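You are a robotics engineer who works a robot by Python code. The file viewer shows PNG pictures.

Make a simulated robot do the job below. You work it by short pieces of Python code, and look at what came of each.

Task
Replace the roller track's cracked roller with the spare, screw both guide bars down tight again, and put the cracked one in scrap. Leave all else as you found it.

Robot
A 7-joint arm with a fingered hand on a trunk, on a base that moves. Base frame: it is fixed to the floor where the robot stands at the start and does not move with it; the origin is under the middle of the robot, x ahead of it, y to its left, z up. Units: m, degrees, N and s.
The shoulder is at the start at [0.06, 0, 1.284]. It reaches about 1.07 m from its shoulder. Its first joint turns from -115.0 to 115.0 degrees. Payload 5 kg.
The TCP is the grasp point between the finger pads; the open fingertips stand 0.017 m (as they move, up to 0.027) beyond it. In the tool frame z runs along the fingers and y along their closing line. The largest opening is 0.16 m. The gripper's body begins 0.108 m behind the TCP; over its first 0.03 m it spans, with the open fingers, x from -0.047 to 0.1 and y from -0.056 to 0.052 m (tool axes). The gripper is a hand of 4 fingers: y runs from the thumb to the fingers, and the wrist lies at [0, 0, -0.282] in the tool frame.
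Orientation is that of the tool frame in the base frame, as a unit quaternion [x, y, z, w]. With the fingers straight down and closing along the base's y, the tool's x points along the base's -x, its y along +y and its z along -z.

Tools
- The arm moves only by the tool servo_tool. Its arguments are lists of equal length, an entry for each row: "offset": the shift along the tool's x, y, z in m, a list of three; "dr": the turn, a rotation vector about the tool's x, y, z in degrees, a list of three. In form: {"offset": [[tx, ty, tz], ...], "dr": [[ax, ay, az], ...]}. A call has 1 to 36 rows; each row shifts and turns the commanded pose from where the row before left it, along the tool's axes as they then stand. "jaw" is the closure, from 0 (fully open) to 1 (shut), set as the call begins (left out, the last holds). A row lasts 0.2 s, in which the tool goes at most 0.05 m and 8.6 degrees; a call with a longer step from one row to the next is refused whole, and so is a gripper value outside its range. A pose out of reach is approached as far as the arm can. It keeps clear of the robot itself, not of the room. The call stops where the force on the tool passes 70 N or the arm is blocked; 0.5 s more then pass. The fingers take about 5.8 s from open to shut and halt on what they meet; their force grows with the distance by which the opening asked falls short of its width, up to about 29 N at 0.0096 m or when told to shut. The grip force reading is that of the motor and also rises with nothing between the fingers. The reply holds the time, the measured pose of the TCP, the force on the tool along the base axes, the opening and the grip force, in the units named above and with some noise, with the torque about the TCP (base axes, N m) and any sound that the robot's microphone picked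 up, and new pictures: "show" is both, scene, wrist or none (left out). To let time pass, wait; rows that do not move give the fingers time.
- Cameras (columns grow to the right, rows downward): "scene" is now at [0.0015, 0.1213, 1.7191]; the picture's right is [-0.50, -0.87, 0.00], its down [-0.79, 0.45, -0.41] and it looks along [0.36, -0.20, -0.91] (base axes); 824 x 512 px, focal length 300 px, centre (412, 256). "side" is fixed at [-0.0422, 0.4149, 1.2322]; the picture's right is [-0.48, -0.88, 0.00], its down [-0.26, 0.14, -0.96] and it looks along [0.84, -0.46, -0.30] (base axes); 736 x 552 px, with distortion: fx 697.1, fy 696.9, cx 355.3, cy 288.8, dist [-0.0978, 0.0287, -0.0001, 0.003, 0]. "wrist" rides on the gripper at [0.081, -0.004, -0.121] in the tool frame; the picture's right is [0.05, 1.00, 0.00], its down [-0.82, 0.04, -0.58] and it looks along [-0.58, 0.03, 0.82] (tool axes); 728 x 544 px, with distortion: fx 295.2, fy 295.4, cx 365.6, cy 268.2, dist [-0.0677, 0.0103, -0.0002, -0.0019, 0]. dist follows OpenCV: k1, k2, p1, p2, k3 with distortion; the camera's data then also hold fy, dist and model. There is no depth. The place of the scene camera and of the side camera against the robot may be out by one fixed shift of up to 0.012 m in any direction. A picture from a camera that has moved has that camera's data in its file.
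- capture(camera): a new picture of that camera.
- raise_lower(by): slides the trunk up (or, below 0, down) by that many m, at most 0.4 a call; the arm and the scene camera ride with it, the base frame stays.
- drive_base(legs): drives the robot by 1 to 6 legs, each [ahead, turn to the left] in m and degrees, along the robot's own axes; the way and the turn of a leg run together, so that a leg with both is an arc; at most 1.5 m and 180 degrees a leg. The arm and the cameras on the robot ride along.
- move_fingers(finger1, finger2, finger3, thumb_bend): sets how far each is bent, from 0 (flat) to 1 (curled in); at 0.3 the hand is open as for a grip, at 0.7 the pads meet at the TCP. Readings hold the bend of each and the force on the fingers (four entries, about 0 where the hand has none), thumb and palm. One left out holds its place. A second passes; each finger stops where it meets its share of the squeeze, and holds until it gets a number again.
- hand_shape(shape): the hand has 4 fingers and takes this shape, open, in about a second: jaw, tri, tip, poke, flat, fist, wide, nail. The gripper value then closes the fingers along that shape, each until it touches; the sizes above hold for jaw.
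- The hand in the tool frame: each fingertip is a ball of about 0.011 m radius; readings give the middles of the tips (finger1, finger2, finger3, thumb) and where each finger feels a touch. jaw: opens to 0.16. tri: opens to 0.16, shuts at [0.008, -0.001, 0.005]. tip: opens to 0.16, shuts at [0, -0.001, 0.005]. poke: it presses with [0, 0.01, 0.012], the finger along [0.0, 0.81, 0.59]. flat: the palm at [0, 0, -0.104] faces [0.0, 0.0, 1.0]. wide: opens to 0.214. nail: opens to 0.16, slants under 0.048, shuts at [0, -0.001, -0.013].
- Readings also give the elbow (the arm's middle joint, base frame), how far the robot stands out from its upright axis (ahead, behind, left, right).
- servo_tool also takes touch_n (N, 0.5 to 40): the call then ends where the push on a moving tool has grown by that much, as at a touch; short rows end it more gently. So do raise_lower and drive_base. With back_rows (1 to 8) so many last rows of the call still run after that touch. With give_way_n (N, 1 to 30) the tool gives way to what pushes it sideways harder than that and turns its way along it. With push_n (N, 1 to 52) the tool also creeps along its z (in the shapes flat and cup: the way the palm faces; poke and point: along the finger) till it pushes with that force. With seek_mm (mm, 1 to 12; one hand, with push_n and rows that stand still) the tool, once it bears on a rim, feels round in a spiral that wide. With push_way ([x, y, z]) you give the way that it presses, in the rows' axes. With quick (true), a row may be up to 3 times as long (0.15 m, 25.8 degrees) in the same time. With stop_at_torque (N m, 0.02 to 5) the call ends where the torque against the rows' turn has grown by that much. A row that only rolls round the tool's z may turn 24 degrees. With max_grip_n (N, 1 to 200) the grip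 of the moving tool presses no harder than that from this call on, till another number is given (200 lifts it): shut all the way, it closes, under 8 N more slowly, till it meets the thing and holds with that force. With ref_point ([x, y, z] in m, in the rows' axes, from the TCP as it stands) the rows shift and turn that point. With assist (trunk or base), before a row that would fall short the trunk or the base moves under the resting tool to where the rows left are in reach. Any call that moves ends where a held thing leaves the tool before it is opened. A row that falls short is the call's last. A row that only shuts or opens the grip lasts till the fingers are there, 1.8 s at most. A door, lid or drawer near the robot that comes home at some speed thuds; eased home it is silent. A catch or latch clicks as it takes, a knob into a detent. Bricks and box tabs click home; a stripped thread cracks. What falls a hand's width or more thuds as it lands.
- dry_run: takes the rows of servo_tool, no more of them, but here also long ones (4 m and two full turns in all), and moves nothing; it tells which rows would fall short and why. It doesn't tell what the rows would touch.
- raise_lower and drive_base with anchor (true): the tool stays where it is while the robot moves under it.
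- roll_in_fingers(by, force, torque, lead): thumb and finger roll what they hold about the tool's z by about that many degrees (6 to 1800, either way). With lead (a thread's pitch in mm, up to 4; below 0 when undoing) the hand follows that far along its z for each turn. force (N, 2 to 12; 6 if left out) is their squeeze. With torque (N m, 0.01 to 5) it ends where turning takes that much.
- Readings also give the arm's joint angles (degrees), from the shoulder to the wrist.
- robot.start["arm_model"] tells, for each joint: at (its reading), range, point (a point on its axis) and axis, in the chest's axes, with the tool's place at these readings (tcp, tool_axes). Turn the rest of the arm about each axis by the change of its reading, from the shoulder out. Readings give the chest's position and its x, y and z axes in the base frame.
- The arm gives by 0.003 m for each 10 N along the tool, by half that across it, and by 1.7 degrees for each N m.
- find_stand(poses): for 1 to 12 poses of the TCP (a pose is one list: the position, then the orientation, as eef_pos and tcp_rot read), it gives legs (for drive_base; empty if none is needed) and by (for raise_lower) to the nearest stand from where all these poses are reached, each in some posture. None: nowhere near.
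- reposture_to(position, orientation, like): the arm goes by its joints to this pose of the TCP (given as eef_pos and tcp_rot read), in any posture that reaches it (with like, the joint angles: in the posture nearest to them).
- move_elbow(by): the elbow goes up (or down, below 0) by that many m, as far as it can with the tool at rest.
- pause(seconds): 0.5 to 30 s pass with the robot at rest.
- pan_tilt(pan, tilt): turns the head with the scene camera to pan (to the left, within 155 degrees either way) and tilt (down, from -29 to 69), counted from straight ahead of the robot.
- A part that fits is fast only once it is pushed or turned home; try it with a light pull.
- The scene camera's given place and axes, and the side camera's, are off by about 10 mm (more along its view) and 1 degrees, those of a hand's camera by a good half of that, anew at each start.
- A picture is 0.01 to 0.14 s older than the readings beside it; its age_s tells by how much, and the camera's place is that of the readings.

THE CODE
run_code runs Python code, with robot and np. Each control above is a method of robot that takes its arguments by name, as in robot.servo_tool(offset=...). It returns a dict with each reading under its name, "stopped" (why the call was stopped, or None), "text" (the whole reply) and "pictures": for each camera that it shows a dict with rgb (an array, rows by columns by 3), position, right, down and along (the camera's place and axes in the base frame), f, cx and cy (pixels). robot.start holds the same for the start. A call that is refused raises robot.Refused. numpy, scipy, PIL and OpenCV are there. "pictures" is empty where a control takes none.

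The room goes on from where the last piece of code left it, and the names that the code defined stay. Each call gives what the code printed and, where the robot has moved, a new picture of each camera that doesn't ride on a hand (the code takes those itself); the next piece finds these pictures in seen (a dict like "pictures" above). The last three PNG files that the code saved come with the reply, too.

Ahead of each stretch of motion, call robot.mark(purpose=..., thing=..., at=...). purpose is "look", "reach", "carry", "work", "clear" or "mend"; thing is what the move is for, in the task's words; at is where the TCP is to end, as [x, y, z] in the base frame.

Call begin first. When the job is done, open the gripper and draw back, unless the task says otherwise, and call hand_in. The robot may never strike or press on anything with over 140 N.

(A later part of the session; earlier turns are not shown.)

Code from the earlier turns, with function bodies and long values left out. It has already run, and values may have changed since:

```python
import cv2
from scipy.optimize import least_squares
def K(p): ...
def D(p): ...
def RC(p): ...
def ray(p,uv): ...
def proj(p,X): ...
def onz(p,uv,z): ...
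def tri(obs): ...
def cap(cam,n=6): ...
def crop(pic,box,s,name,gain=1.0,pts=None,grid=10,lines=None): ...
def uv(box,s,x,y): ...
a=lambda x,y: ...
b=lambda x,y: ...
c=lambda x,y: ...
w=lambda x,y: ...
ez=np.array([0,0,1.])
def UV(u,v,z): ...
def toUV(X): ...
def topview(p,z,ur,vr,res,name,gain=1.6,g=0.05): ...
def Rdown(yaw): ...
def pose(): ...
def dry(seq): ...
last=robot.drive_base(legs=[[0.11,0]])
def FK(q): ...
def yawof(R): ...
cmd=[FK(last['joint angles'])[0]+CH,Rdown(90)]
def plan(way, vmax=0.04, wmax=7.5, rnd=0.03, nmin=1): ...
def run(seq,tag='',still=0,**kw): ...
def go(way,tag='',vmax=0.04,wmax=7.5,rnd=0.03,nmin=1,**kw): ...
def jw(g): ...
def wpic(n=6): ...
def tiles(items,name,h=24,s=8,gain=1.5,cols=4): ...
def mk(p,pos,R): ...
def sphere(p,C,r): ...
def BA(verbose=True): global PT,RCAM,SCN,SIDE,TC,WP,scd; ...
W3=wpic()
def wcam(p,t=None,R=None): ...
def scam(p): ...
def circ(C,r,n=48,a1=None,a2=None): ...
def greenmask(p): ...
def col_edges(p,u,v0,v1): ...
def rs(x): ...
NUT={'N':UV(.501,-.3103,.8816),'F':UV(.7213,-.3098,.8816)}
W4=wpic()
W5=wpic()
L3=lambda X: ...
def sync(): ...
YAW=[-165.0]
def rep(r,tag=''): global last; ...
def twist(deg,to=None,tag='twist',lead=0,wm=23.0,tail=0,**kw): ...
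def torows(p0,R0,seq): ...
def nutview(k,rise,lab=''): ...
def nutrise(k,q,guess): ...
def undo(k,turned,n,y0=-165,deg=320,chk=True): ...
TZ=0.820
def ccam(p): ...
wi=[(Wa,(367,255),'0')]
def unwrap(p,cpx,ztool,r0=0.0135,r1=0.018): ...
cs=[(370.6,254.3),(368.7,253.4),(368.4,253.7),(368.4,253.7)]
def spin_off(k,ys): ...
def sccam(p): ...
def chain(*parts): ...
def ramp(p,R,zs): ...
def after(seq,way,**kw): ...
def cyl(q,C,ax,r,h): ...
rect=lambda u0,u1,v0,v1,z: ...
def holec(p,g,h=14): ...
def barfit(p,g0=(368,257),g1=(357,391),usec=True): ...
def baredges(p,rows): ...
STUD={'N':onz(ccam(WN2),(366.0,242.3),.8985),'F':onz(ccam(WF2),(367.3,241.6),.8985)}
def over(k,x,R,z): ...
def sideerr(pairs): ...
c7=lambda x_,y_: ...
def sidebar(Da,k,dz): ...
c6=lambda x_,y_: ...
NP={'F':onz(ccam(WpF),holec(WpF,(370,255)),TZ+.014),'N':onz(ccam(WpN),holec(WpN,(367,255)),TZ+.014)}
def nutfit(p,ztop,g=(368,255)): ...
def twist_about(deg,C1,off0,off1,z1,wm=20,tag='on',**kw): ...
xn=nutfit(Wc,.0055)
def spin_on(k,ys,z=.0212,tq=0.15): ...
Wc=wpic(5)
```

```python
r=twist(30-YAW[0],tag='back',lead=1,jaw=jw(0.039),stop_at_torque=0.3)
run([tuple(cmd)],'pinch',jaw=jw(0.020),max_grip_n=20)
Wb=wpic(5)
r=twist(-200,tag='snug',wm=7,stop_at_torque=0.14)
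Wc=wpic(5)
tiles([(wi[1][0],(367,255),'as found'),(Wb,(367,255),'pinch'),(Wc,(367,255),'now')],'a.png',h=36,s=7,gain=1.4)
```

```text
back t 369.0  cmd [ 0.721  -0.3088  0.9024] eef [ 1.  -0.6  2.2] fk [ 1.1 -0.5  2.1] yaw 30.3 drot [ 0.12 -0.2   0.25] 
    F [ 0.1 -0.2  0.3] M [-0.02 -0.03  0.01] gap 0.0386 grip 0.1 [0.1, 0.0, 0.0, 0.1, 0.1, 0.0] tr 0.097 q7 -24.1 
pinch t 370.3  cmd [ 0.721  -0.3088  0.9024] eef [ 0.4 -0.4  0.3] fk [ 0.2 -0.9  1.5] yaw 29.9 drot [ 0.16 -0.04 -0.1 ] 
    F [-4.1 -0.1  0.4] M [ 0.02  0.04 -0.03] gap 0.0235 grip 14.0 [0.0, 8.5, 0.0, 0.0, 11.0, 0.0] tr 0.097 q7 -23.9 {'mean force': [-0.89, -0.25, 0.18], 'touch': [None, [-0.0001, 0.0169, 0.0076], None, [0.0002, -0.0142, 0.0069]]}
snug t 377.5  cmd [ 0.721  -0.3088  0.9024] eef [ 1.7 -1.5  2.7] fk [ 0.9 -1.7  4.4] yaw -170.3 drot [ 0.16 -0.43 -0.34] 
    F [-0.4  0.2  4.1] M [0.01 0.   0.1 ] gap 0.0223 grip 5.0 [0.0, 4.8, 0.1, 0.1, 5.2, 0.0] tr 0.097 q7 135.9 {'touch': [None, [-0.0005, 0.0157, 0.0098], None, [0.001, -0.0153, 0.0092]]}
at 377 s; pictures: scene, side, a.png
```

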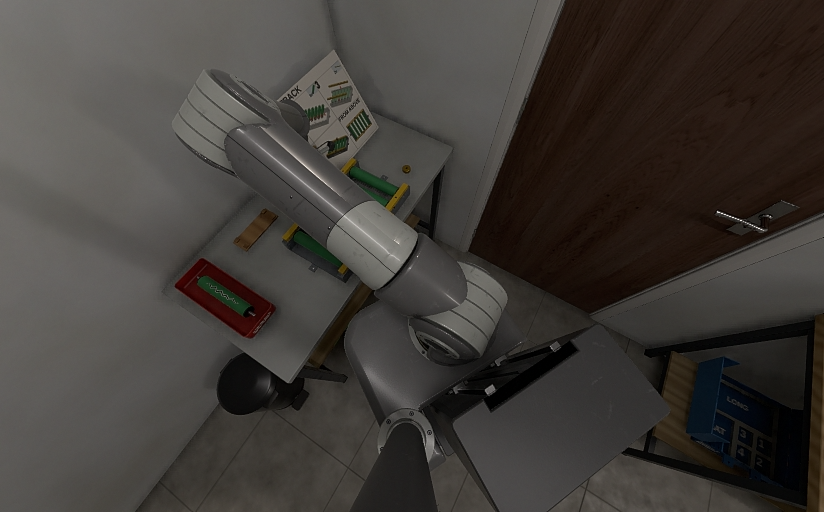

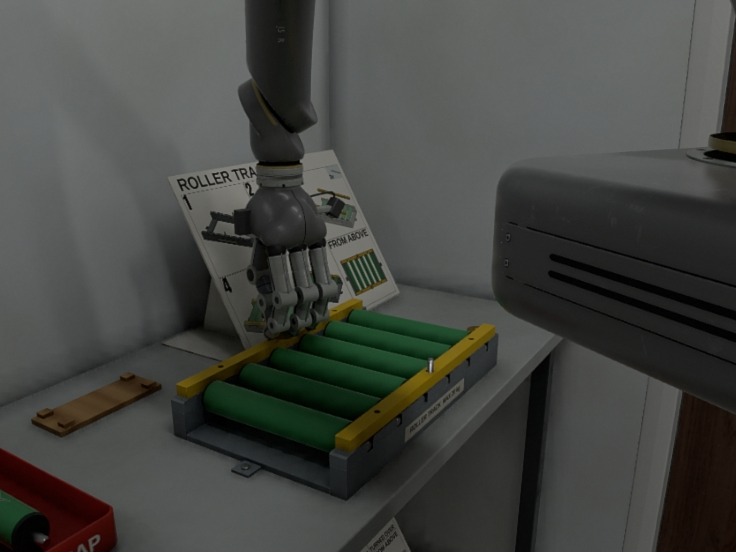

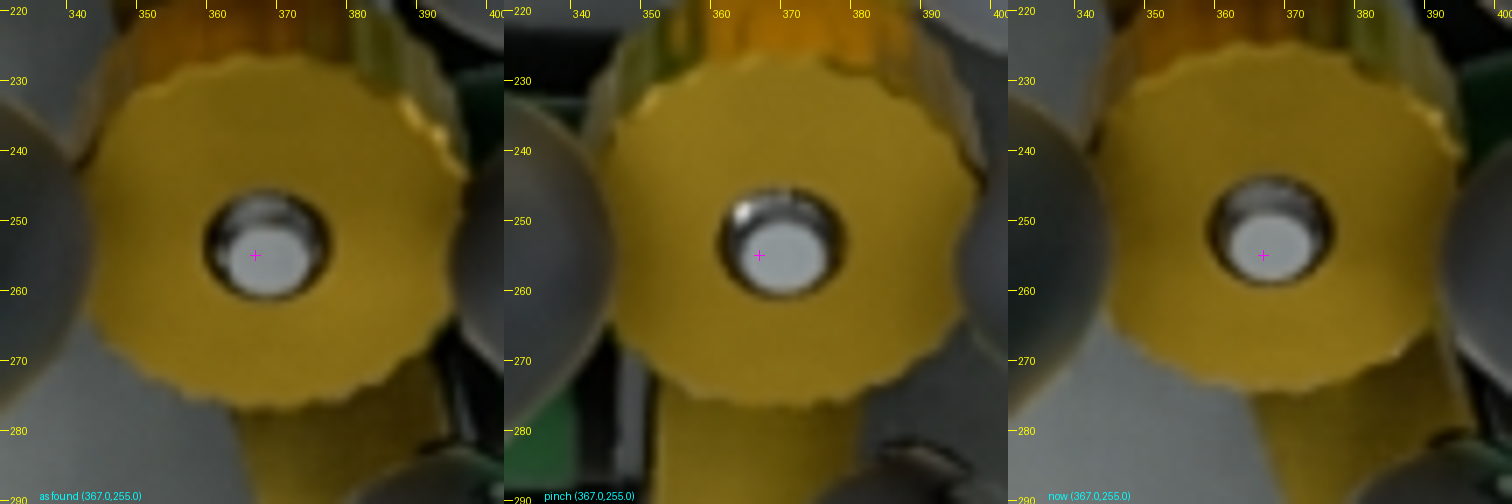

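```python
NUT['F']=UV(.7207,-.3084,.8816)
seq=[tuple(cmd)]+[(NUT['F']+ez*z,Rdown(y)) for y,z in [(-165,.0208),(-157,.020),(-149,.018),(-143,.016),(-140.5,.0152)]];YAW[0]=-140.5
run(seq,'regrip',jaw=jw(0.039))
run([tuple(cmd)],'pinch',jaw=jw(0.020),max_grip_n=24)
wj=[(wpic(5),(367,255),'0')]
r=twist(-9,tag='tight',wm=2,stop_at_torque=0.24);wj.append((wpic(5),(367,255),'9'))
if not r['stopped']:
    r=twist(-9,tag='tight',wm=2,stop_at_torque=max(0.08,0.26-r['moment'][2]));wj.append((wpic(5),(367,255),'18'))
tiles(wj,'a.png',h=36,s=7,gain=1.4)
```

```text
regrip t 380.4  cmd [ 0.7207 -0.3084  0.8968] eef [ 1.4 -0.8  0.5] fk [ 0.9 -0.8  2.2] yaw -140.4 drot [ 0.16 -0.03  0.09] 
    F [ 0.2  0.1 -0.8] M [0.01 0.   0.02] gap 0.0385 grip 0.2 [0.0, 0.1, 0.0, 0.0, 0.1, 0.1] tr 0.097 q7 112.2 
pinch t 381.7  cmd [ 0.7207 -0.3084  0.8968] eef [2.9 0.9 1.1] fk [2.4 0.7 1.5] yaw -140.6 drot [ 0.16 -0.03 -0.07] 
    F [ 3.6  1.2 -0.3] M [-0.01  0.06 -0.09] gap 0.0237 grip 15.0 [2.4, 7.6, 0.1, 0.0, 14.1, 0.0] tr 0.097 q7 112.4 {'mean force': [0.95, 0.69, 0.06], 'touch': [[0.0357, 0.0168, 0.0155], [-0.0016, 0.0173, 0.0058], None, [0.001, -0.014, 0.004]]}
tight t 384.1  cmd [ 0.7207 -0.3084  0.8968] eef [4.  0.8 1.2] fk [2.5 0.7 1.4] yaw -149.3 drot [ 0.18 -0.29  0.17] 
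    F [ 2.7  3.9 -0.4] M [0.01 0.04 0.14] gap 0.023 grip 9.2 [0.1, 5.5, 0.0, 0.1, 9.7, 0.1] tr 0.097 q7 119.1 {'touch': [None, [0.0019, 0.018, 0.0068], None, [0.0015, -0.0146, 0.0045]]}
tight t 385.7  cmd [ 0.7207 -0.3084  0.8968] eef [3.8 3.7 1.9] fk [3.3 1.9 2.1] yaw -158.1 drot [ 0.41 -0.05  0.36] 
    F [5.4 3.5 0.4] M [0.04 0.03 0.14] gap 0.0234 grip 10.5 [0.0, 4.6, 0.2, 0.0, 10.7, 0.0] tr 0.097 q7 126.2 {'touch': [None, [0.0007, 0.0168, 0.0065], None, [0.0017, -0.0138, 0.0042]]}
at 386 s; pictures: scene, side, a.png
```

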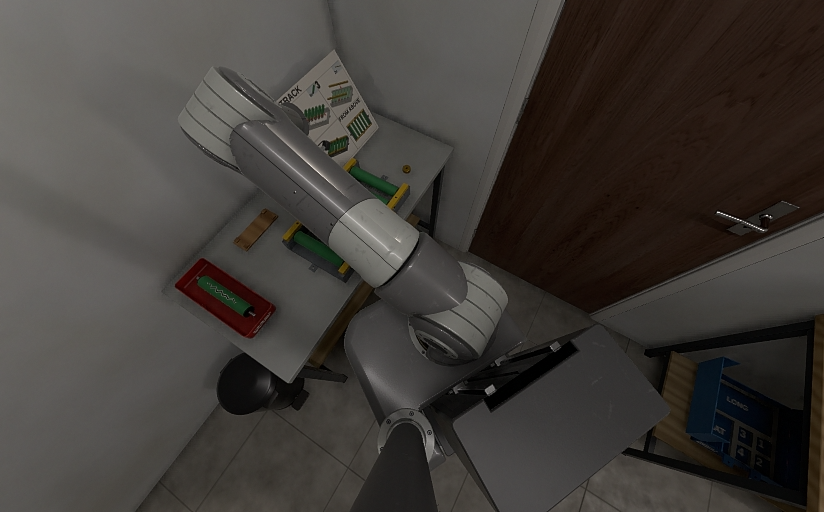

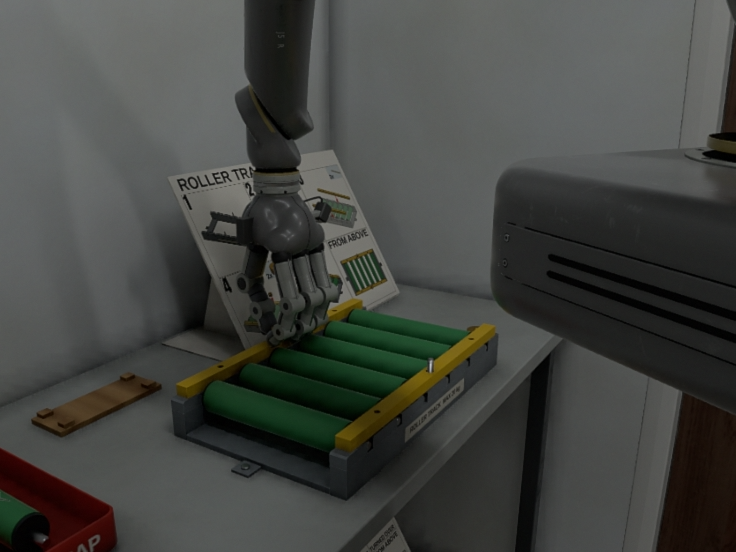

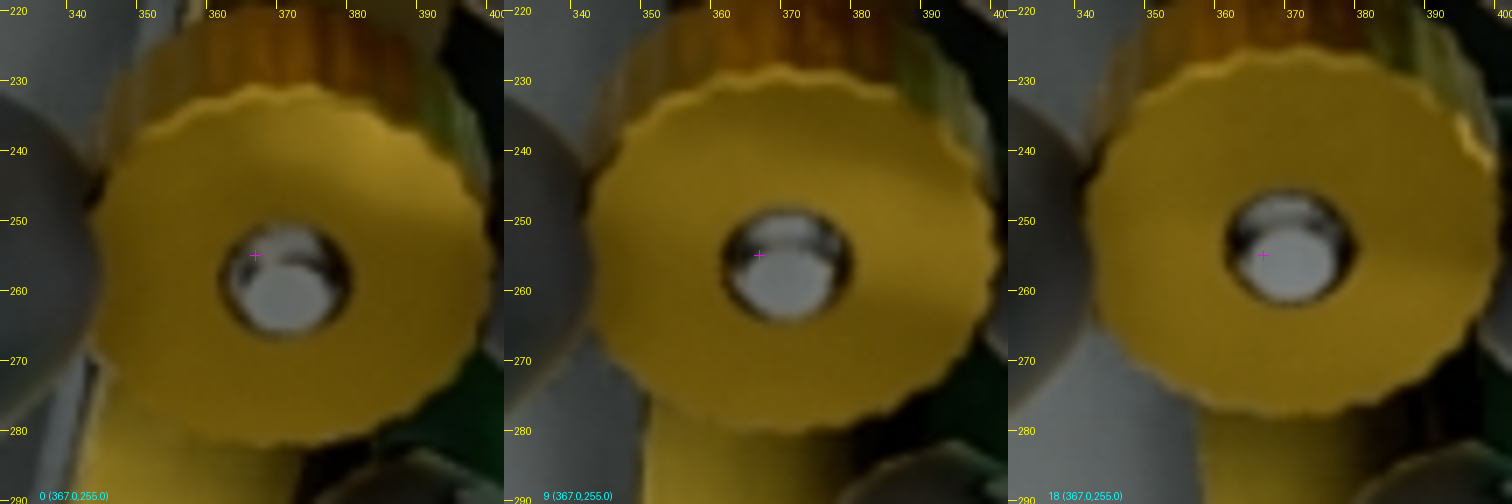

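```python
def knurl(p,ztool,g):
    q=mk(p,TC,RCAM);C=onz(q,g,ztool);t=np.radians(np.r_[np.arange(-42,42,.5),np.arange(128,232,.5)]);rr=np.linspace(.014,.0178,39)
    X=C+np.stack([np.outer(rr,np.cos(t)),np.outer(rr,np.sin(t)),0*np.outer(rr,t)],-1)
    u=proj(q,X.reshape(-1,3)).reshape(39,-1,2).astype(np.float32)
    I=cv2.remap(p['rgb'].astype(np.float32),u[...,0],u[...,1],cv2.INTER_CUBIC)
    G=np.linalg.norm(np.gradient(I,axis=0),axis=2)**4;e=(G*rr[:,None]).sum(0)/G.sum(0)
    out=[]
    for n in (20,22,24,26,28):
        A=np.stack([np.ones_like(t),np.cos(t),np.sin(t),np.cos(2*t),np.sin(2*t),np.cos(n*t),np.sin(n*t)],1)
        c_=least_squares(lambda c:(A@c-e*1e3),np.r_[16,np.zeros(6)],loss='soft_l1',f_scale=.1).x
        out.append((n,round(float(np.hypot(c_[5],c_[6])),2),round(float((yawof(p['tcp'][1])-np.degrees(np.arctan2(c_[6],c_[5]))/n)%(360/n)),1)))
    return max(out,key=lambda o:o[1])
print('as found',[knurl(x_[0],.0072,c_) for x_,c_ in zip(wi,cs)])
print('before snug',knurl(Wb,.0072,(370.2,253.3)),'after snug',knurl(Wc,.009,(368,251.3)))
print('tight',[knurl(x_[0],.002,c_) for x_,c_ in zip(wj,[(371.2,258.6),(371,256.3),(371,254)])])
print(last['bend'],last['fingertips'])
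```

```text
as found [(24, 0.2, 6.3), (24, 0.23, 8.1), (24, 0.2, 11.6), (24, 0.17, 3.7)]
before snug (26, 0.19, 11.5) after snug (24, 0.2, 6.4)
tight [(24, 0.2, 6.6), (24, 0.2, 6.1), (24, 0.16, 6.4)]
[0.66, 0.63, 0.67, 0.64] [[0.0299, 0.0202, 0.0046], [-0.0004, 0.0247, 0.0068], [-0.0303, 0.0178, 0.0053], [0.0007, -0.0247, 0.0048]]
at 386 s; pictures: none, as the robot has not moved
```

```python
robot.mark(purpose='clear',thing='far guide bar nut',at=L3(cmd[0]+ez*.06))
run([tuple(cmd)],'open',jaw=jw(0.044))
Ry=Rdown(-2);YAW[0]=-2;g=NP['N']-Ry.apply([0,.001,0])
robot.mark(purpose='reach',thing='near guide bar nut',at=L3(g+ez*.019))
seq=plan([(cmd[0]+ez*.05,cmd[1]),(g+ez*.125,Rdown(-25)),(g+ez*.06,Ry),(g+ez*.042,Ry)],vmax=0.04,wmax=8.3,rnd=0.018)
r=run(seq,'to nut')
Wa=wpic(4);q=ccam(Wa);hp=holec(Wa,proj(q,NP['N']+ez*.014)[0]);X=onz(q,hp,TZ+.014);print(toUV(X))
g=np.array([X[0],X[1],TZ])-Ry.apply([0,.001,0])
r=run(ramp(g,Ry,[.039,.033,.026,.0215,.0195,.0186]),'down',still=2)
Wa=wpic(4);xn=nutfit(Wa,.0052)
tiles([(Wa,(367,255),'a'),nutview('F',0)],'a.png',h=50,s=7,gain=1.4)
```

```text
open t 387.9  cmd [ 0.7207 -0.3084  0.8968] eef [3.6 3.2 0.3] fk [3.9 3.6 1.1] yaw -158.0 drot [0.26 0.   0.52] 
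    F [ 0.1 -0.2  0.5] M [ 0.03  0.05 -0.03] gap 0.0426 grip 0.1 [0.0, 0.0, 0.0, 0.0, 0.0, 0.0] tr 0.097 q7 126.1 {'mean force': [0.28, 0.42, 0.32]}
to nut t 393.0  cmd [ 0.559  -0.5949  0.862 ] eef [-0.2  0.8  0.6] fk [0.3 0.4 0.2] yaw -2.4 drot [ 0.3   0.2  -0.43] 
    F [-0.1  0.5 -0.4] M [-0.02 -0.02  0.02] gap 0.0432 grip 0.0 [0.0, 0.0, 0.1, 0.0, 0.0, 0.0] tr 0.097 q7 -29.3 
[ 0.5606 -0.5943  0.834 ]
down t 394.6  cmd [ 0.5597 -0.5938  0.8386] eef [-0.4  1.   0.6] fk [-0.3  1.1  1. ] yaw -2.4 drot [ 0.3   0.2  -0.43] 
    F [-0.3 -0.6 -0.4] M [ 0.04  0.03 -0.01] gap 0.0432 grip 0.0 [0.0, 0.0, 0.0, 0.0, 0.0, 0.0] tr 0.097 q7 -28.6 {'mean force': [-0.06, 0.11, 0.18]}
nut in tool [-0.49  1.22  5.2 ] [369.5194 256.208 ]
at 395 s; pictures: scene, side, a.png
```

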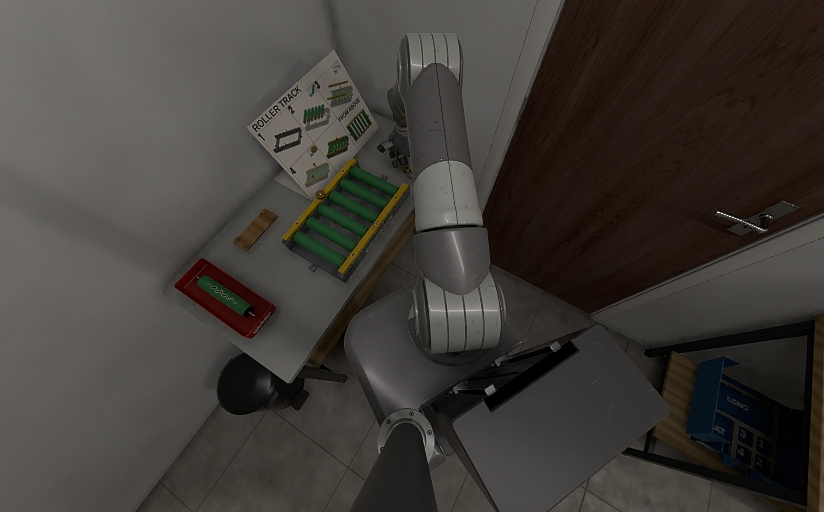

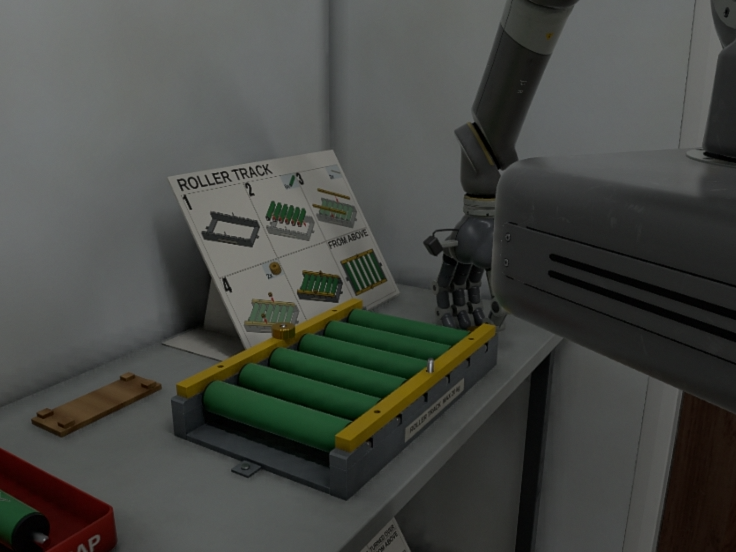

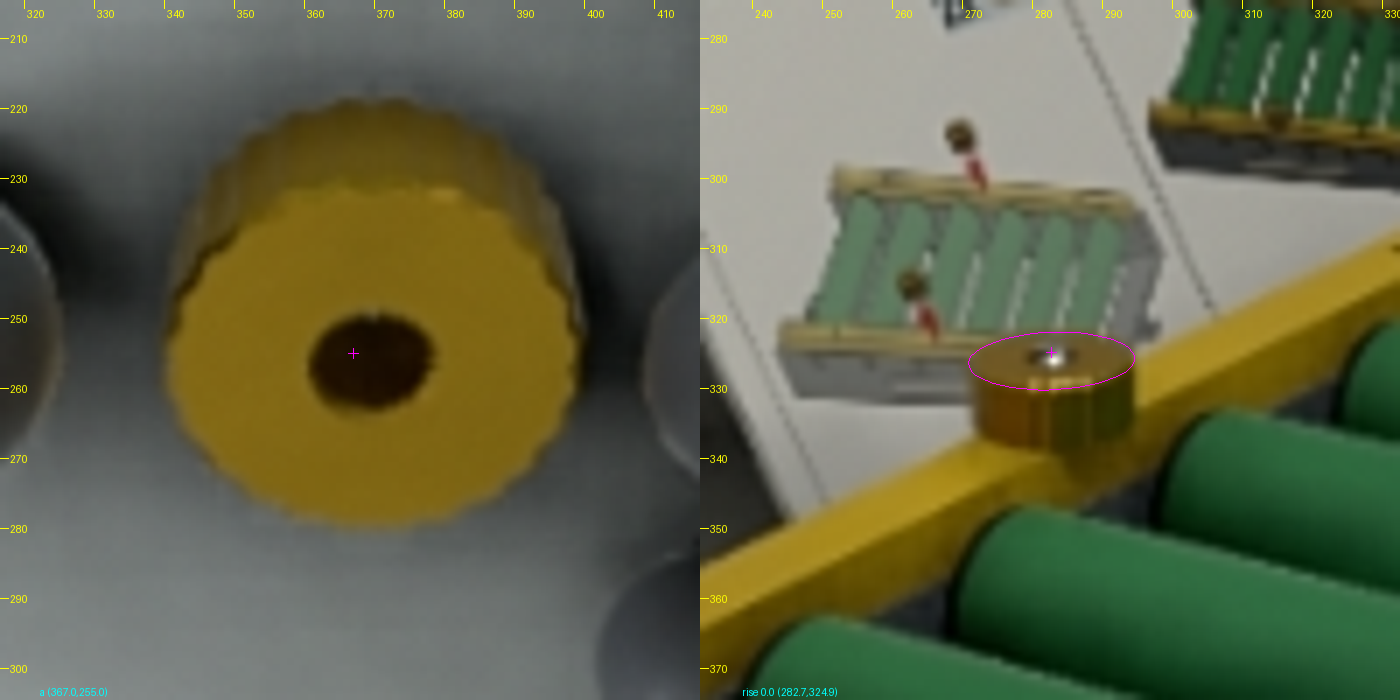

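```python
g=g+Ry.apply([-.0004,0,0])
run([(g+ez*.0182,Ry)],'pinch',jaw=jw(0.022),max_grip_n=9,still=6)
Wb=wpic(4);xn=nutfit(Wb,.0052)
robot.mark(purpose='carry',thing='near guide bar nut',at=L3(NUT['N']+ez*.023))
r=run(ramp(g,Ry,[.021,.026,.033]),'lift')
Wc=wpic(4);xn=nutfit(Wc,.0055)
if not r['stopped'] and r['finger forces'][1]>1.5 and abs(xn[0])<.002:
    STUD['N']=UV(.5011,-.3101,.8985)
    YAW[0]=170;R4=Rdown(170);h=over('N',xn,R4,.965)
    r=go([(g+ez*.135,Rdown(25)),(h,R4)],'carry',vmax=0.032,wmax=8.3,rnd=0.02)
    Wa=wpic(5);xn=nutfit(Wa,.0055);q=ccam(Wa)
    tiles([(Wb,(367,255),'b'),(Wc,(367,255),'c'),(q,proj(q,STUD['N'])[0],'stud',[proj(q,circ(STUD['N'],.0032))])],'a.png',h=42,s=6,gain=1.4)
```

```text
pinch t 397.1  cmd [ 0.5595 -0.5941  0.8382] eef [-0.   1.2  0.9] fk [0.3 1.3 1.4] yaw -2.4 drot [ 0.3   0.2  -0.43] 
    F [ 0.4 -0.5  0. ] M [-0.01 -0.03  0.  ] gap 0.0239 grip 6.1 [0.0, 4.6, 0.0, 0.0, 4.0, 0.0] tr 0.097 q7 -28.6 {'mean force': [-0.02, -0.03, 0.75], 'touch': [None, [-0.0003, 0.0158, 0.0069], None, [0.0015, -0.0168, 0.0056]]}
nut in tool [-0.6  -0.14  5.2 ] [366.916  256.2708]
lift t 398.2  cmd [ 0.5595 -0.5941  0.853 ] eef [-0.3  0.3  0.6] fk [0.4 1.  1. ] yaw -2.4 drot [ 0.3   0.2  -0.43] 
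    F [-0.1 -0.5 -0.8] M [ 0.03 -0.01  0.01] gap 0.0239 grip 6.2 [0.1, 4.6, 0.0, 0.1, 4.5, 0.0] tr 0.097 q7 -28.9 {'touch': [None, [0.0004, 0.0163, 0.0065], None, [0.0009, -0.0152, 0.0064]]}
nut in tool [-0.76  0.08  5.5 ] [367.3022 256.2347]
carry t 403.3  cmd [ 0.5007 -0.3107  0.965 ] eef [1.3 0.3 1.8] fk [0.7 0.5 2.7] yaw 169.9 drot [ 0.47 -0.03 -0.14] 
    F [ 0.2 -0.2 -1.3] M [ 0.06  0.02 -0.02] gap 0.0234 grip 5.9 [0.1, 4.7, 0.1, 0.1, 4.6, 0.0] tr 0.097 q7 -142.5 {'touch': [None, [0.0003, 0.015, 0.0069], None, [0.0015, -0.0156, 0.006]]}
nut in tool [-0.95 -0.29  5.5 ] [366.578  256.4994]
at 403 s; pictures: scene, side, a.png
```

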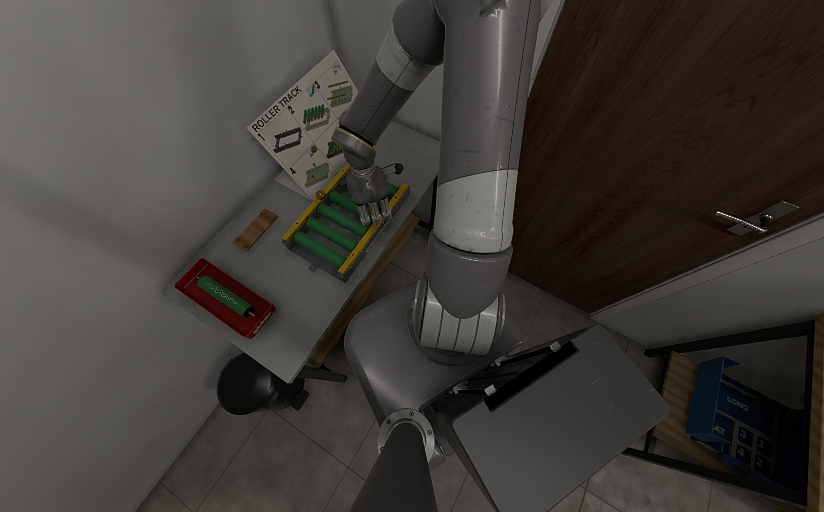

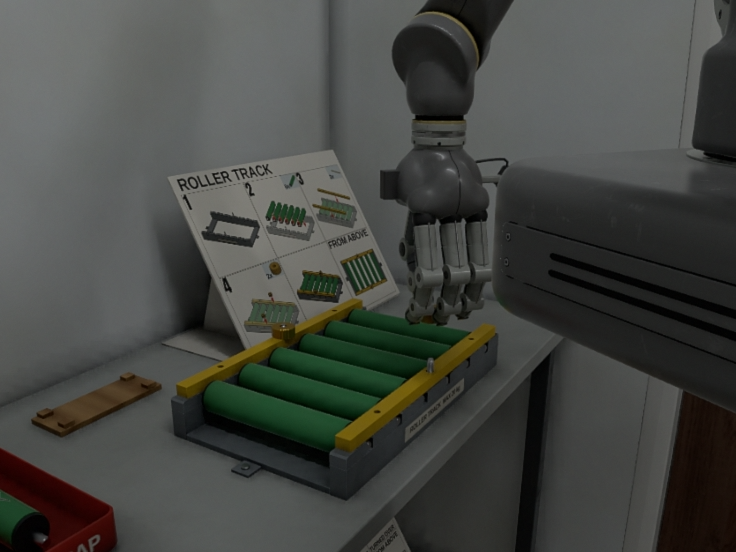

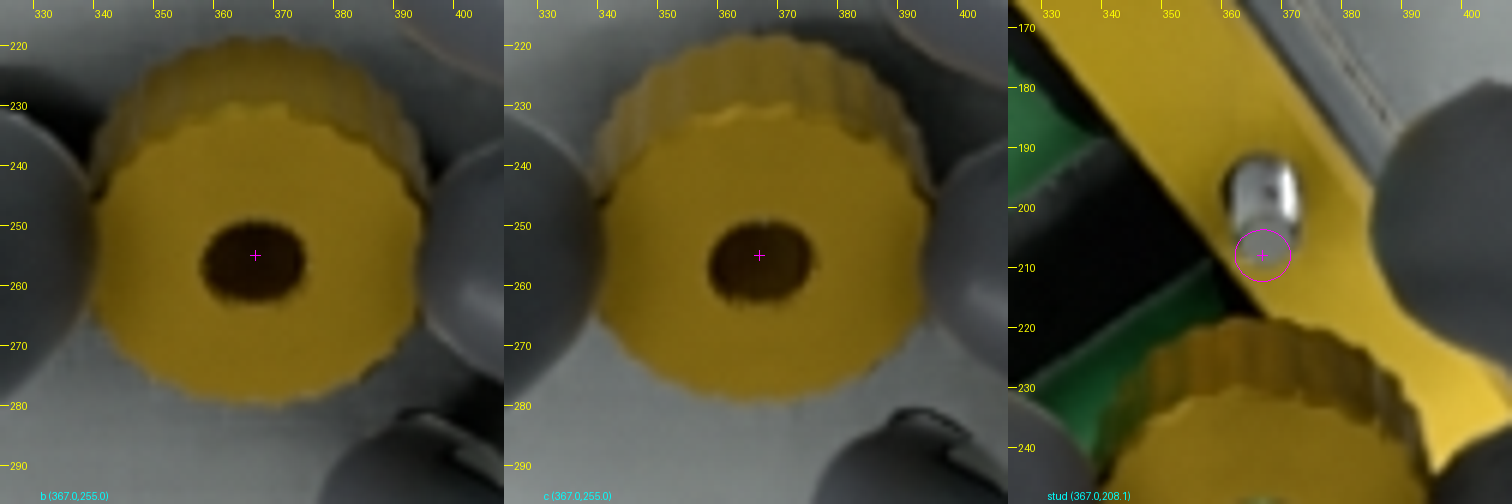

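```python
h=cmd[0]+R4.apply([.0007,.0009,0]);h[2]=0
r=run(ramp(h,R4,[.960,.948,.935,.925,.920,.9175,.915,.9125,.910]),'onto stud')
Wb=wpic(4);xn=nutfit(Wb,.0055)
if not r['stopped'] and r['wrist_force'][2]<2:
    r=run(ramp(h,R4,[.908,.906,.9048,.904]),'thread',still=2)
Wc=wpic(4);xn=nutfit(Wc,.0055)
tiles([(Wb,(367,255),'b'),(Wc,(367,255),'c')],'a.png',h=48,s=7,gain=1.4)
```

```text
onto stud t 405.5  cmd [ 0.4995 -0.3107  0.91  ] eef [ 2.9 -0.8  1.5] fk [1.8 0.4 2.2] yaw 169.9 drot [ 0.36 -0.05 -0.14] 
    F [-0.9 -0.6  0. ] M [ 0.    0.01 -0.02] gap 0.0239 grip 5.9 [0.0, 5.0, 0.0, 0.0, 4.3, 0.0] tr 0.097 q7 -133.6 {'touch': [None, [0.0004, 0.0148, 0.0066], None, [0.001, -0.0161, 0.0059]]}
nut in tool [-0.93 -0.25  5.5 ] [366.6693 256.4688]
thread t 406.7  cmd [ 0.4995 -0.3107  0.904 ] eef [1.4 0.6 3.8] fk [0.8 0.  3.3] yaw 169.7 drot [ 0.36 -0.05 -0.3 ] 
    F [-2.5 -0.3  3.1] M [-0.02  0.03  0.04] gap 0.0239 grip 5.9 [0.0, 5.9, 0.1, 0.0, 4.7, 0.0] tr 0.097 q7 -132.7 {'mean force': [-1.89, -1.67, 2.61], 'touch': [None, [0.0001, 0.0146, 0.0073], None, [0.0001, -0.0158, 0.0062]]}
nut in tool [-0.78 -0.06  5.5 ] [367.0432 256.2536]
at 407 s; pictures: scene, side, a.png
```

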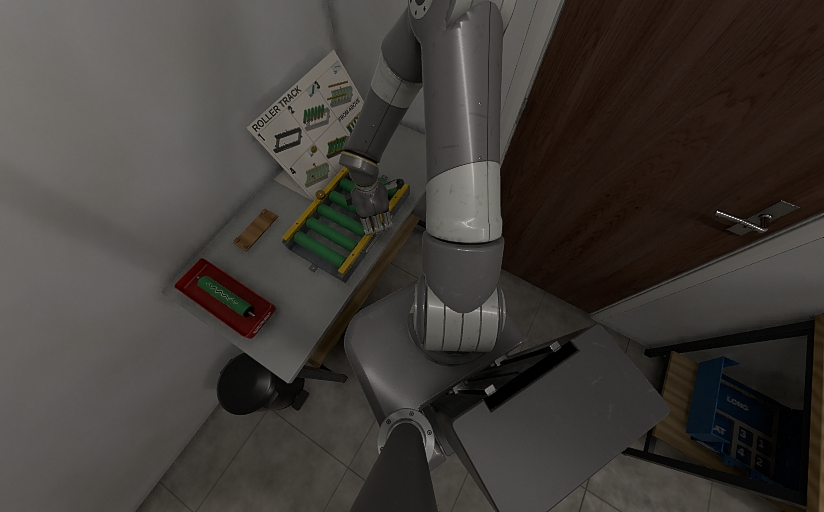

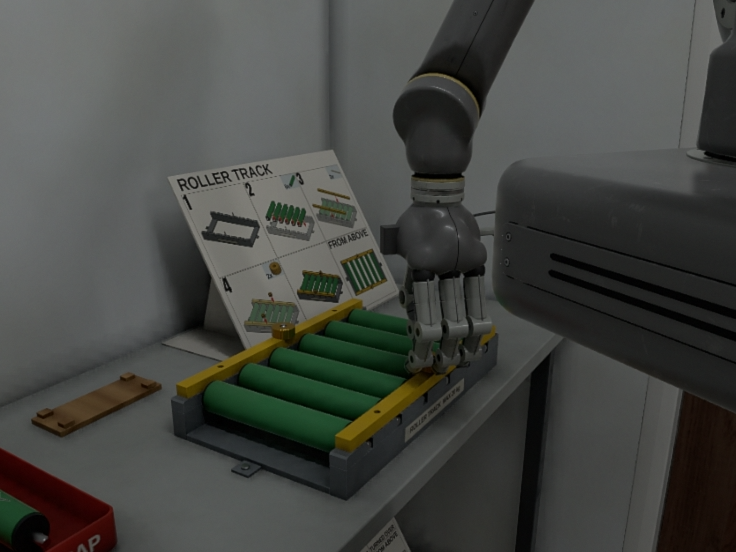

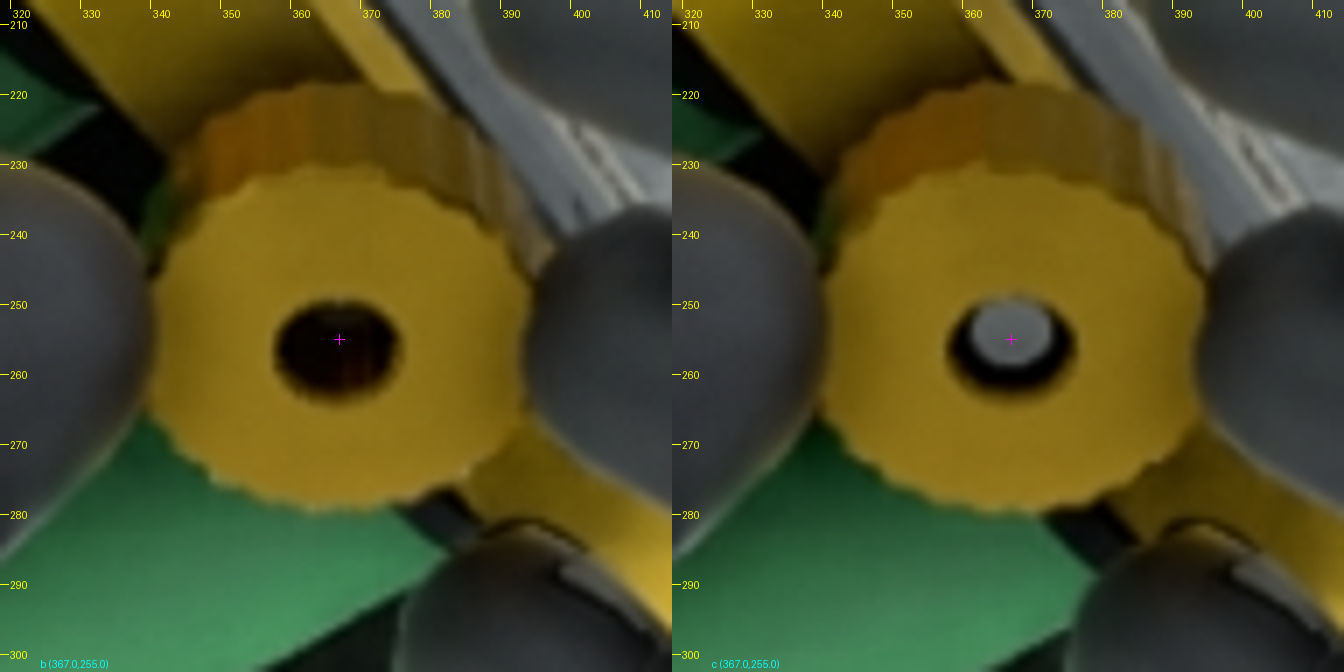

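```python
NUT['N']=UV(.4999,-.3105,.8816)
robot.mark(purpose='work',thing='near guide bar nut',at=L3(NUT['N']+ez*.021))
r=twist_about(-355,NUT['N'],xn,(-.0005,0),.9033,stop_at_torque=0.15)
Wd=wpic(4)
def studoff(p,g=(367,255)):
    iu,iv=g;a=p['rgb'][iv-14:iv+15,iu-14:iu+15];hc=holec(p,g);bl=a[...,2];m=bl>0.7*np.percentile(bl,96)
    from scipy import ndimage as ni
    m=ni.binary_opening(m,iterations=2);yy,xx=np.nonzero(m);return round(float(iv-14+yy.mean()-hc[1]),2)
print(studoff(Wc),studoff(Wd))
tiles([(Wc,(367,255),'start'),(Wd,(367,255),'1')],'b.png',h=38,s=5,gain=1.4)
if not r['stopped'] and studoff(Wd)-studoff(Wc)>0.4:
    spin_on('N',[(175,-185),(175,-185)],z=.0205)
```

```text
on t 411.1  cmd [ 0.4996 -0.3109  0.9033] eef [1.2 0.6 4. ] fk [ 0.9 -0.2  3.7] yaw 174.5 drot [ 0.39 -0.14 -0.51] 
    F [-1.6 -0.5  0. ] M [-0.03  0.04  0.  ] gap 0.0239 grip 6.3 [0.0, 5.2, 0.1, 0.1, 3.6, 0.0] tr 0.097 q7 117.1 {'touch': [None, [-0.0007, 0.0149, 0.0073], None, [0.0018, -0.0161, 0.0061]]}
-2.25 -0.94
back t 416.0  cmd [ 0.4999 -0.3105  0.9021] eef [ 2.  -0.   2.2] fk [ 0.9 -0.3  2.8] yaw 175.2 drot [ 0.39 -0.14  0.22] 
    F [ 0.1  0.3 -0.2] M [0.01 0.   0.  ] gap 0.0384 grip 0.1 [0.0, 0.0, 0.0, 0.0, 0.0, 0.1] tr 0.097 q7 -137.2 
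on t 420.7  cmd [ 0.4999 -0.3105  0.9021] eef [ 2.3 -0.7  1.9] fk [ 2.  -0.7  2.5] yaw 174.6 drot [ 0.14 -0.08 -0.35] 
    F [ 1.2 -0.1  0.4] M [ 0.01 -0.    0.06] gap 0.0243 grip 8.3 [0.0, 4.5, 0.0, 0.1, 5.5, 0.1] tr 0.097 q7 117.6 {'touch': [None, [-0.0003, 0.0166, 0.007], None, [0.0017, -0.0139, 0.0051]]}
back t 425.5  cmd [ 0.4999 -0.3105  0.9021] eef [ 1.8 -0.8  1.6] fk [ 0.7 -0.7  2.7] yaw 175.1 drot [-0.05  0.22  0.06] 
    F [-0.1  0.6 -0.2] M [0.   0.   0.03] gap 0.0378 grip 0.1 [0.1, 0.1, 0.0, 0.1, 0.0, 0.0] tr 0.097 q7 -136.1 
on t 430.4  cmd [ 0.4999 -0.3105  0.9021] eef [ 2.1 -0.5  1.3] fk [ 0.8 -1.1  3.2] yaw 174.5 drot [ 0.25 -0.06 -0.51] 
    F [ 0.8 -1.8  0.9] M [-0.05 -0.04  0.03] gap 0.0232 grip 4.3 [0.1, 3.4, 0.0, 0.0, 5.1, 0.1] tr 0.097 q7 118.0 {'touch': [None, [-0.0007, 0.0157, 0.0073], None, [0.0007, -0.0151, 0.0073]]}
at 430 s; pictures: scene, side, b.png, a.png
```

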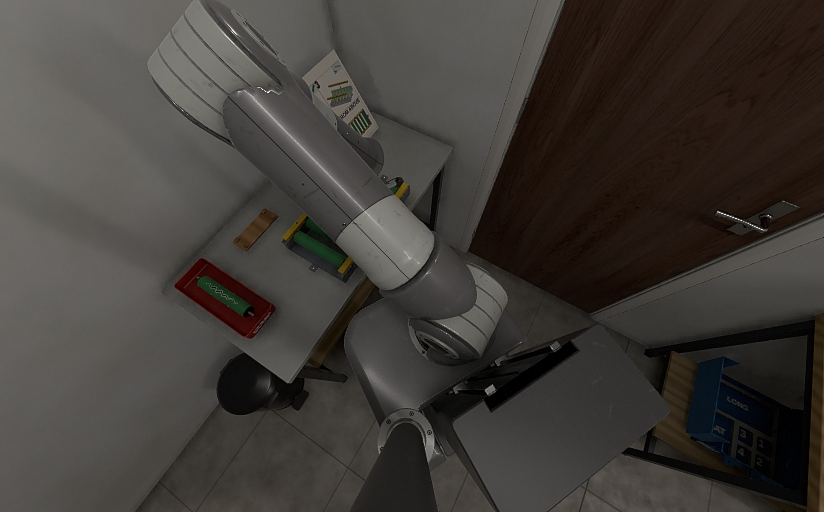

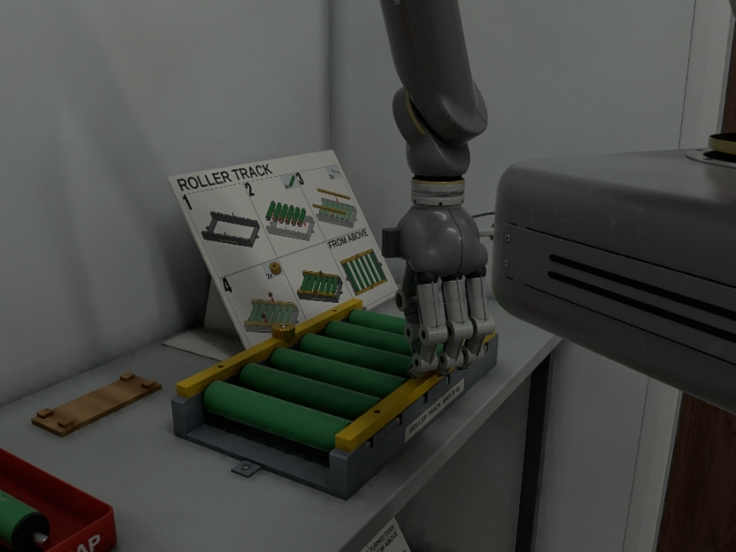

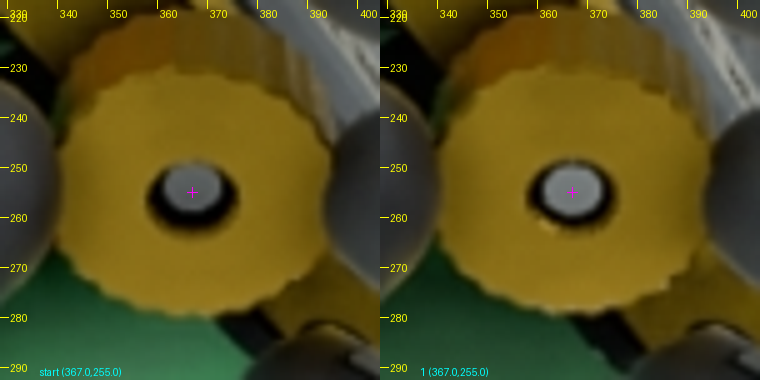

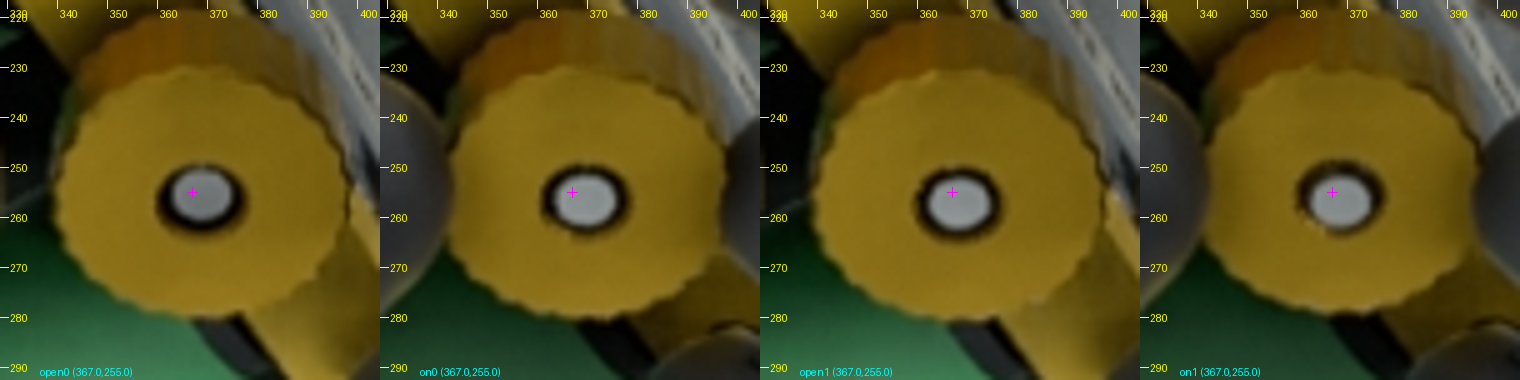

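```python
NUT['N']=UV(.4997,-.3104,.8816)
spin_on('N',[(175,-185)],z=.0194,tq=0.12)
Wc=wpic(5)
print(studoff(W4,(367,261)),studoff(Wc),studoff(wi[1][0]))
tiles([(wi[1][0],(367,255),'far as found'),(Wc,(367,255),'now')],'a.png',h=38,s=8,gain=1.4)
```

```text
back t 435.3  cmd [ 0.4997 -0.3104  0.901 ] eef [ 1.2 -0.4  2.6] fk [ 1.4 -0.2  2.8] yaw 175.4 drot [ 0.25 -0.06  0.38] 
    F [-0.5  0.4 -0.1] M [0.   0.02 0.03] gap 0.0404 grip 0.1 [0.0, 0.1, 0.0, 0.0, 0.1, 0.1] tr 0.097 q7 -136.3 
on t 440.0  cmd [ 0.4997 -0.3104  0.901 ] eef [ 1.5 -0.6  2.3] fk [ 1.8 -0.8  1.4] yaw 174.6 drot [ 0.11  0.03 -0.43] 
    F [ 0.4  1.1 -0.3] M [0.01 0.02 0.06] gap 0.023 grip 4.5 [0.1, 4.7, 0.1, 0.0, 4.6, 0.0] tr 0.097 q7 117.7 {'touch': [None, [-0.0006, 0.0178, 0.0067], None, [0.0011, -0.0153, 0.0055]]}
2.6 2.32 2.38
at 440 s; pictures: scene, side, a.png
```

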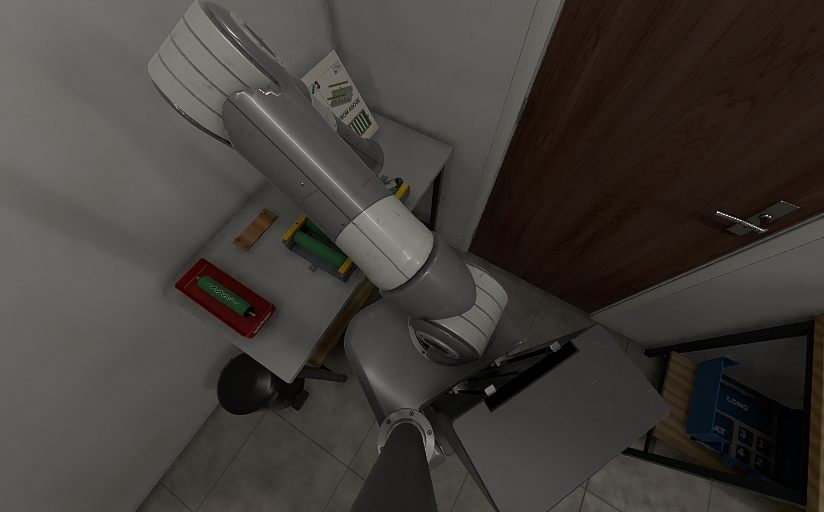

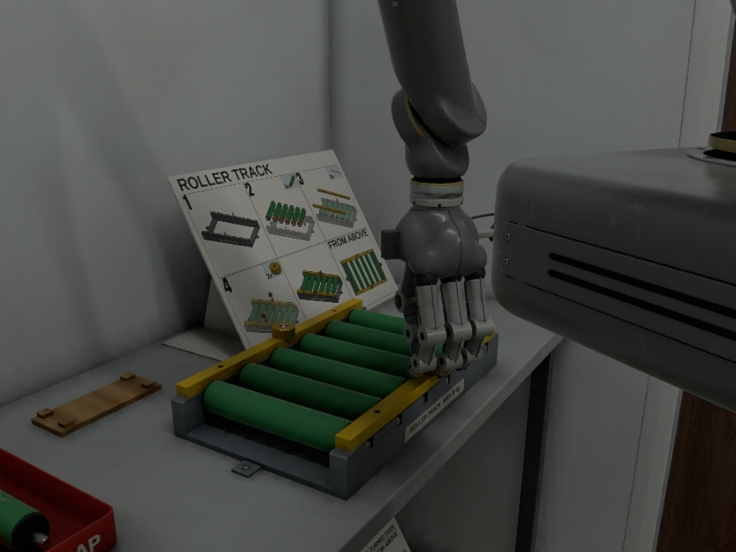

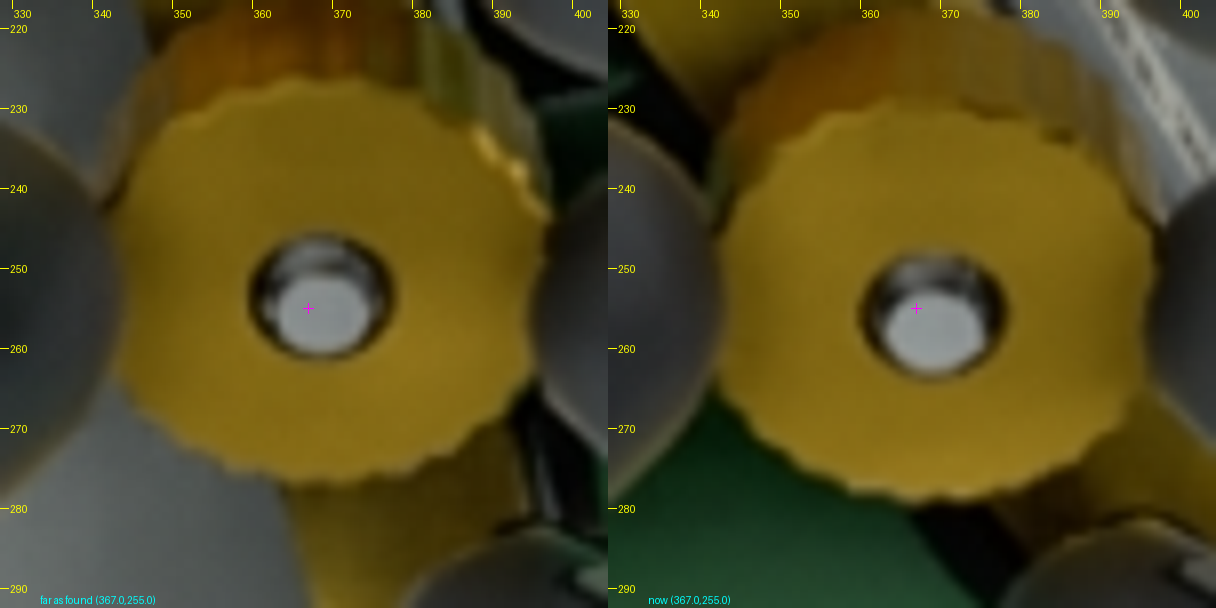

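```python
def kn(p,z,g=(368,255)):
    q=mk(p,TC,RCAM);g=holec(p,g);C=onz(q,g,z);t=np.radians(np.r_[np.arange(-42,42,.5),np.arange(128,232,.5)]);rr=np.linspace(.014,.0178,39)
    X=C+np.stack([np.outer(rr,np.cos(t)),np.outer(rr,np.sin(t)),0*np.outer(rr,t)],-1)
    u=proj(q,X.reshape(-1,3)).reshape(39,-1,2).astype(np.float32)
    I=cv2.remap(p['rgb'].astype(np.float32),u[...,0],u[...,1],cv2.INTER_CUBIC)
    G=np.linalg.norm(np.gradient(I,axis=0),axis=2)**4;e=(G*rr[:,None]).sum(0)/G.sum(0);n=24
    A=np.stack([np.ones_like(t),np.cos(t),np.sin(t),np.cos(2*t),np.sin(2*t),np.cos(n*t),np.sin(n*t)],1)
    c_=least_squares(lambda c:(A@c-e*1e3),np.r_[16,np.zeros(6)],loss='soft_l1',f_scale=.1).x
    return round(float(np.hypot(c_[5],c_[6])),2),round(float((yawof(p['tcp'][1])-np.degrees(np.arctan2(c_[6],c_[5]))/n)%15),1)
print('as found',kn(W4,-.001,(367,261)),kn(W5,-.001,(367,261)),kn(W3,.034,(367,230)),'now',kn(Wc,.0068))
wj=[(Wc,(367,255),'0')]
for i in range(3):
    r=twist(-10,tag='snug',wm=4,stop_at_torque=0.2,**({'jaw':jw(.020),'max_grip_n':20} if i==0 else {}))
    p=wpic(5);wj.append((p,(367,255),str(i)));a0,a1=kn(wj[-2][0],.007),kn(p,.007);d=(a0[1]-a1[1]+2.5)%15-2.5;print('phase',a1,'nut turned',round(d,1))
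    if r['stopped'] or d<4:break
tiles(wj,'a.png',h=36,s=5,gain=1.4)
```

```text
as found (0.2, 7.0) (0.2, 7.2) (0.22, 7.9) now (0.21, 7.3)
snug t 441.3  cmd [ 0.4997 -0.3104  0.901 ] eef [ 0.9 -0.4  2.3] fk [0.9 0.  1.6] yaw 165.1 drot [-0.08 -0.24  0.14] 
    F [ 3.  -0.5 -0.6] M [-0.04 -0.03  0.01] gap 0.0229 grip 8.8 [0.0, 6.2, 0.1, 0.1, 8.4, 0.1] tr 0.097 q7 125.0 {'touch': [None, [-0.0007, 0.0165, 0.0069], None, [0.0008, -0.0157, 0.0059]]}
phase (0.18, 12.9) nut turned 9.4
snug t 442.6  cmd [ 0.4997 -0.3104  0.901 ] eef [ 0.8 -0.1  2.3] fk [ 1.  -0.4  1.9] yaw 155.1 drot [ 0.12 -0.11  0.09] 
    F [1.1 0.1 0.6] M [-0.05 -0.02  0.01] gap 0.0219 grip 6.1 [0.1, 4.8, 0.0, 0.0, 6.3, 0.0] tr 0.097 q7 133.4 {'touch': [None, [-0.0008, 0.0161, 0.0068], None, [0.0013, -0.0151, 0.0071]]}
phase (0.21, 3.3) nut turned 9.6
snug t 443.9  cmd [ 0.4997 -0.3104  0.901 ] eef [ 0.9 -0.1  2.3] fk [ 0.8 -0.4  1.5] yaw 145.1 drot [ 0.23 -0.01  0.13] 
    F [-0.3  0.2  1.5] M [-0.   -0.01  0.07] gap 0.0219 grip 5.7 [0.0, 5.1, 0.1, 0.0, 5.6, 0.0] tr 0.097 q7 141.8 {'touch': [None, [-0.0002, 0.0157, 0.0076], None, [0.0009, -0.0154, 0.0067]]}
phase (0.23, 9.0) nut turned 9.3
at 444 s; pictures: scene, side, a.png
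```

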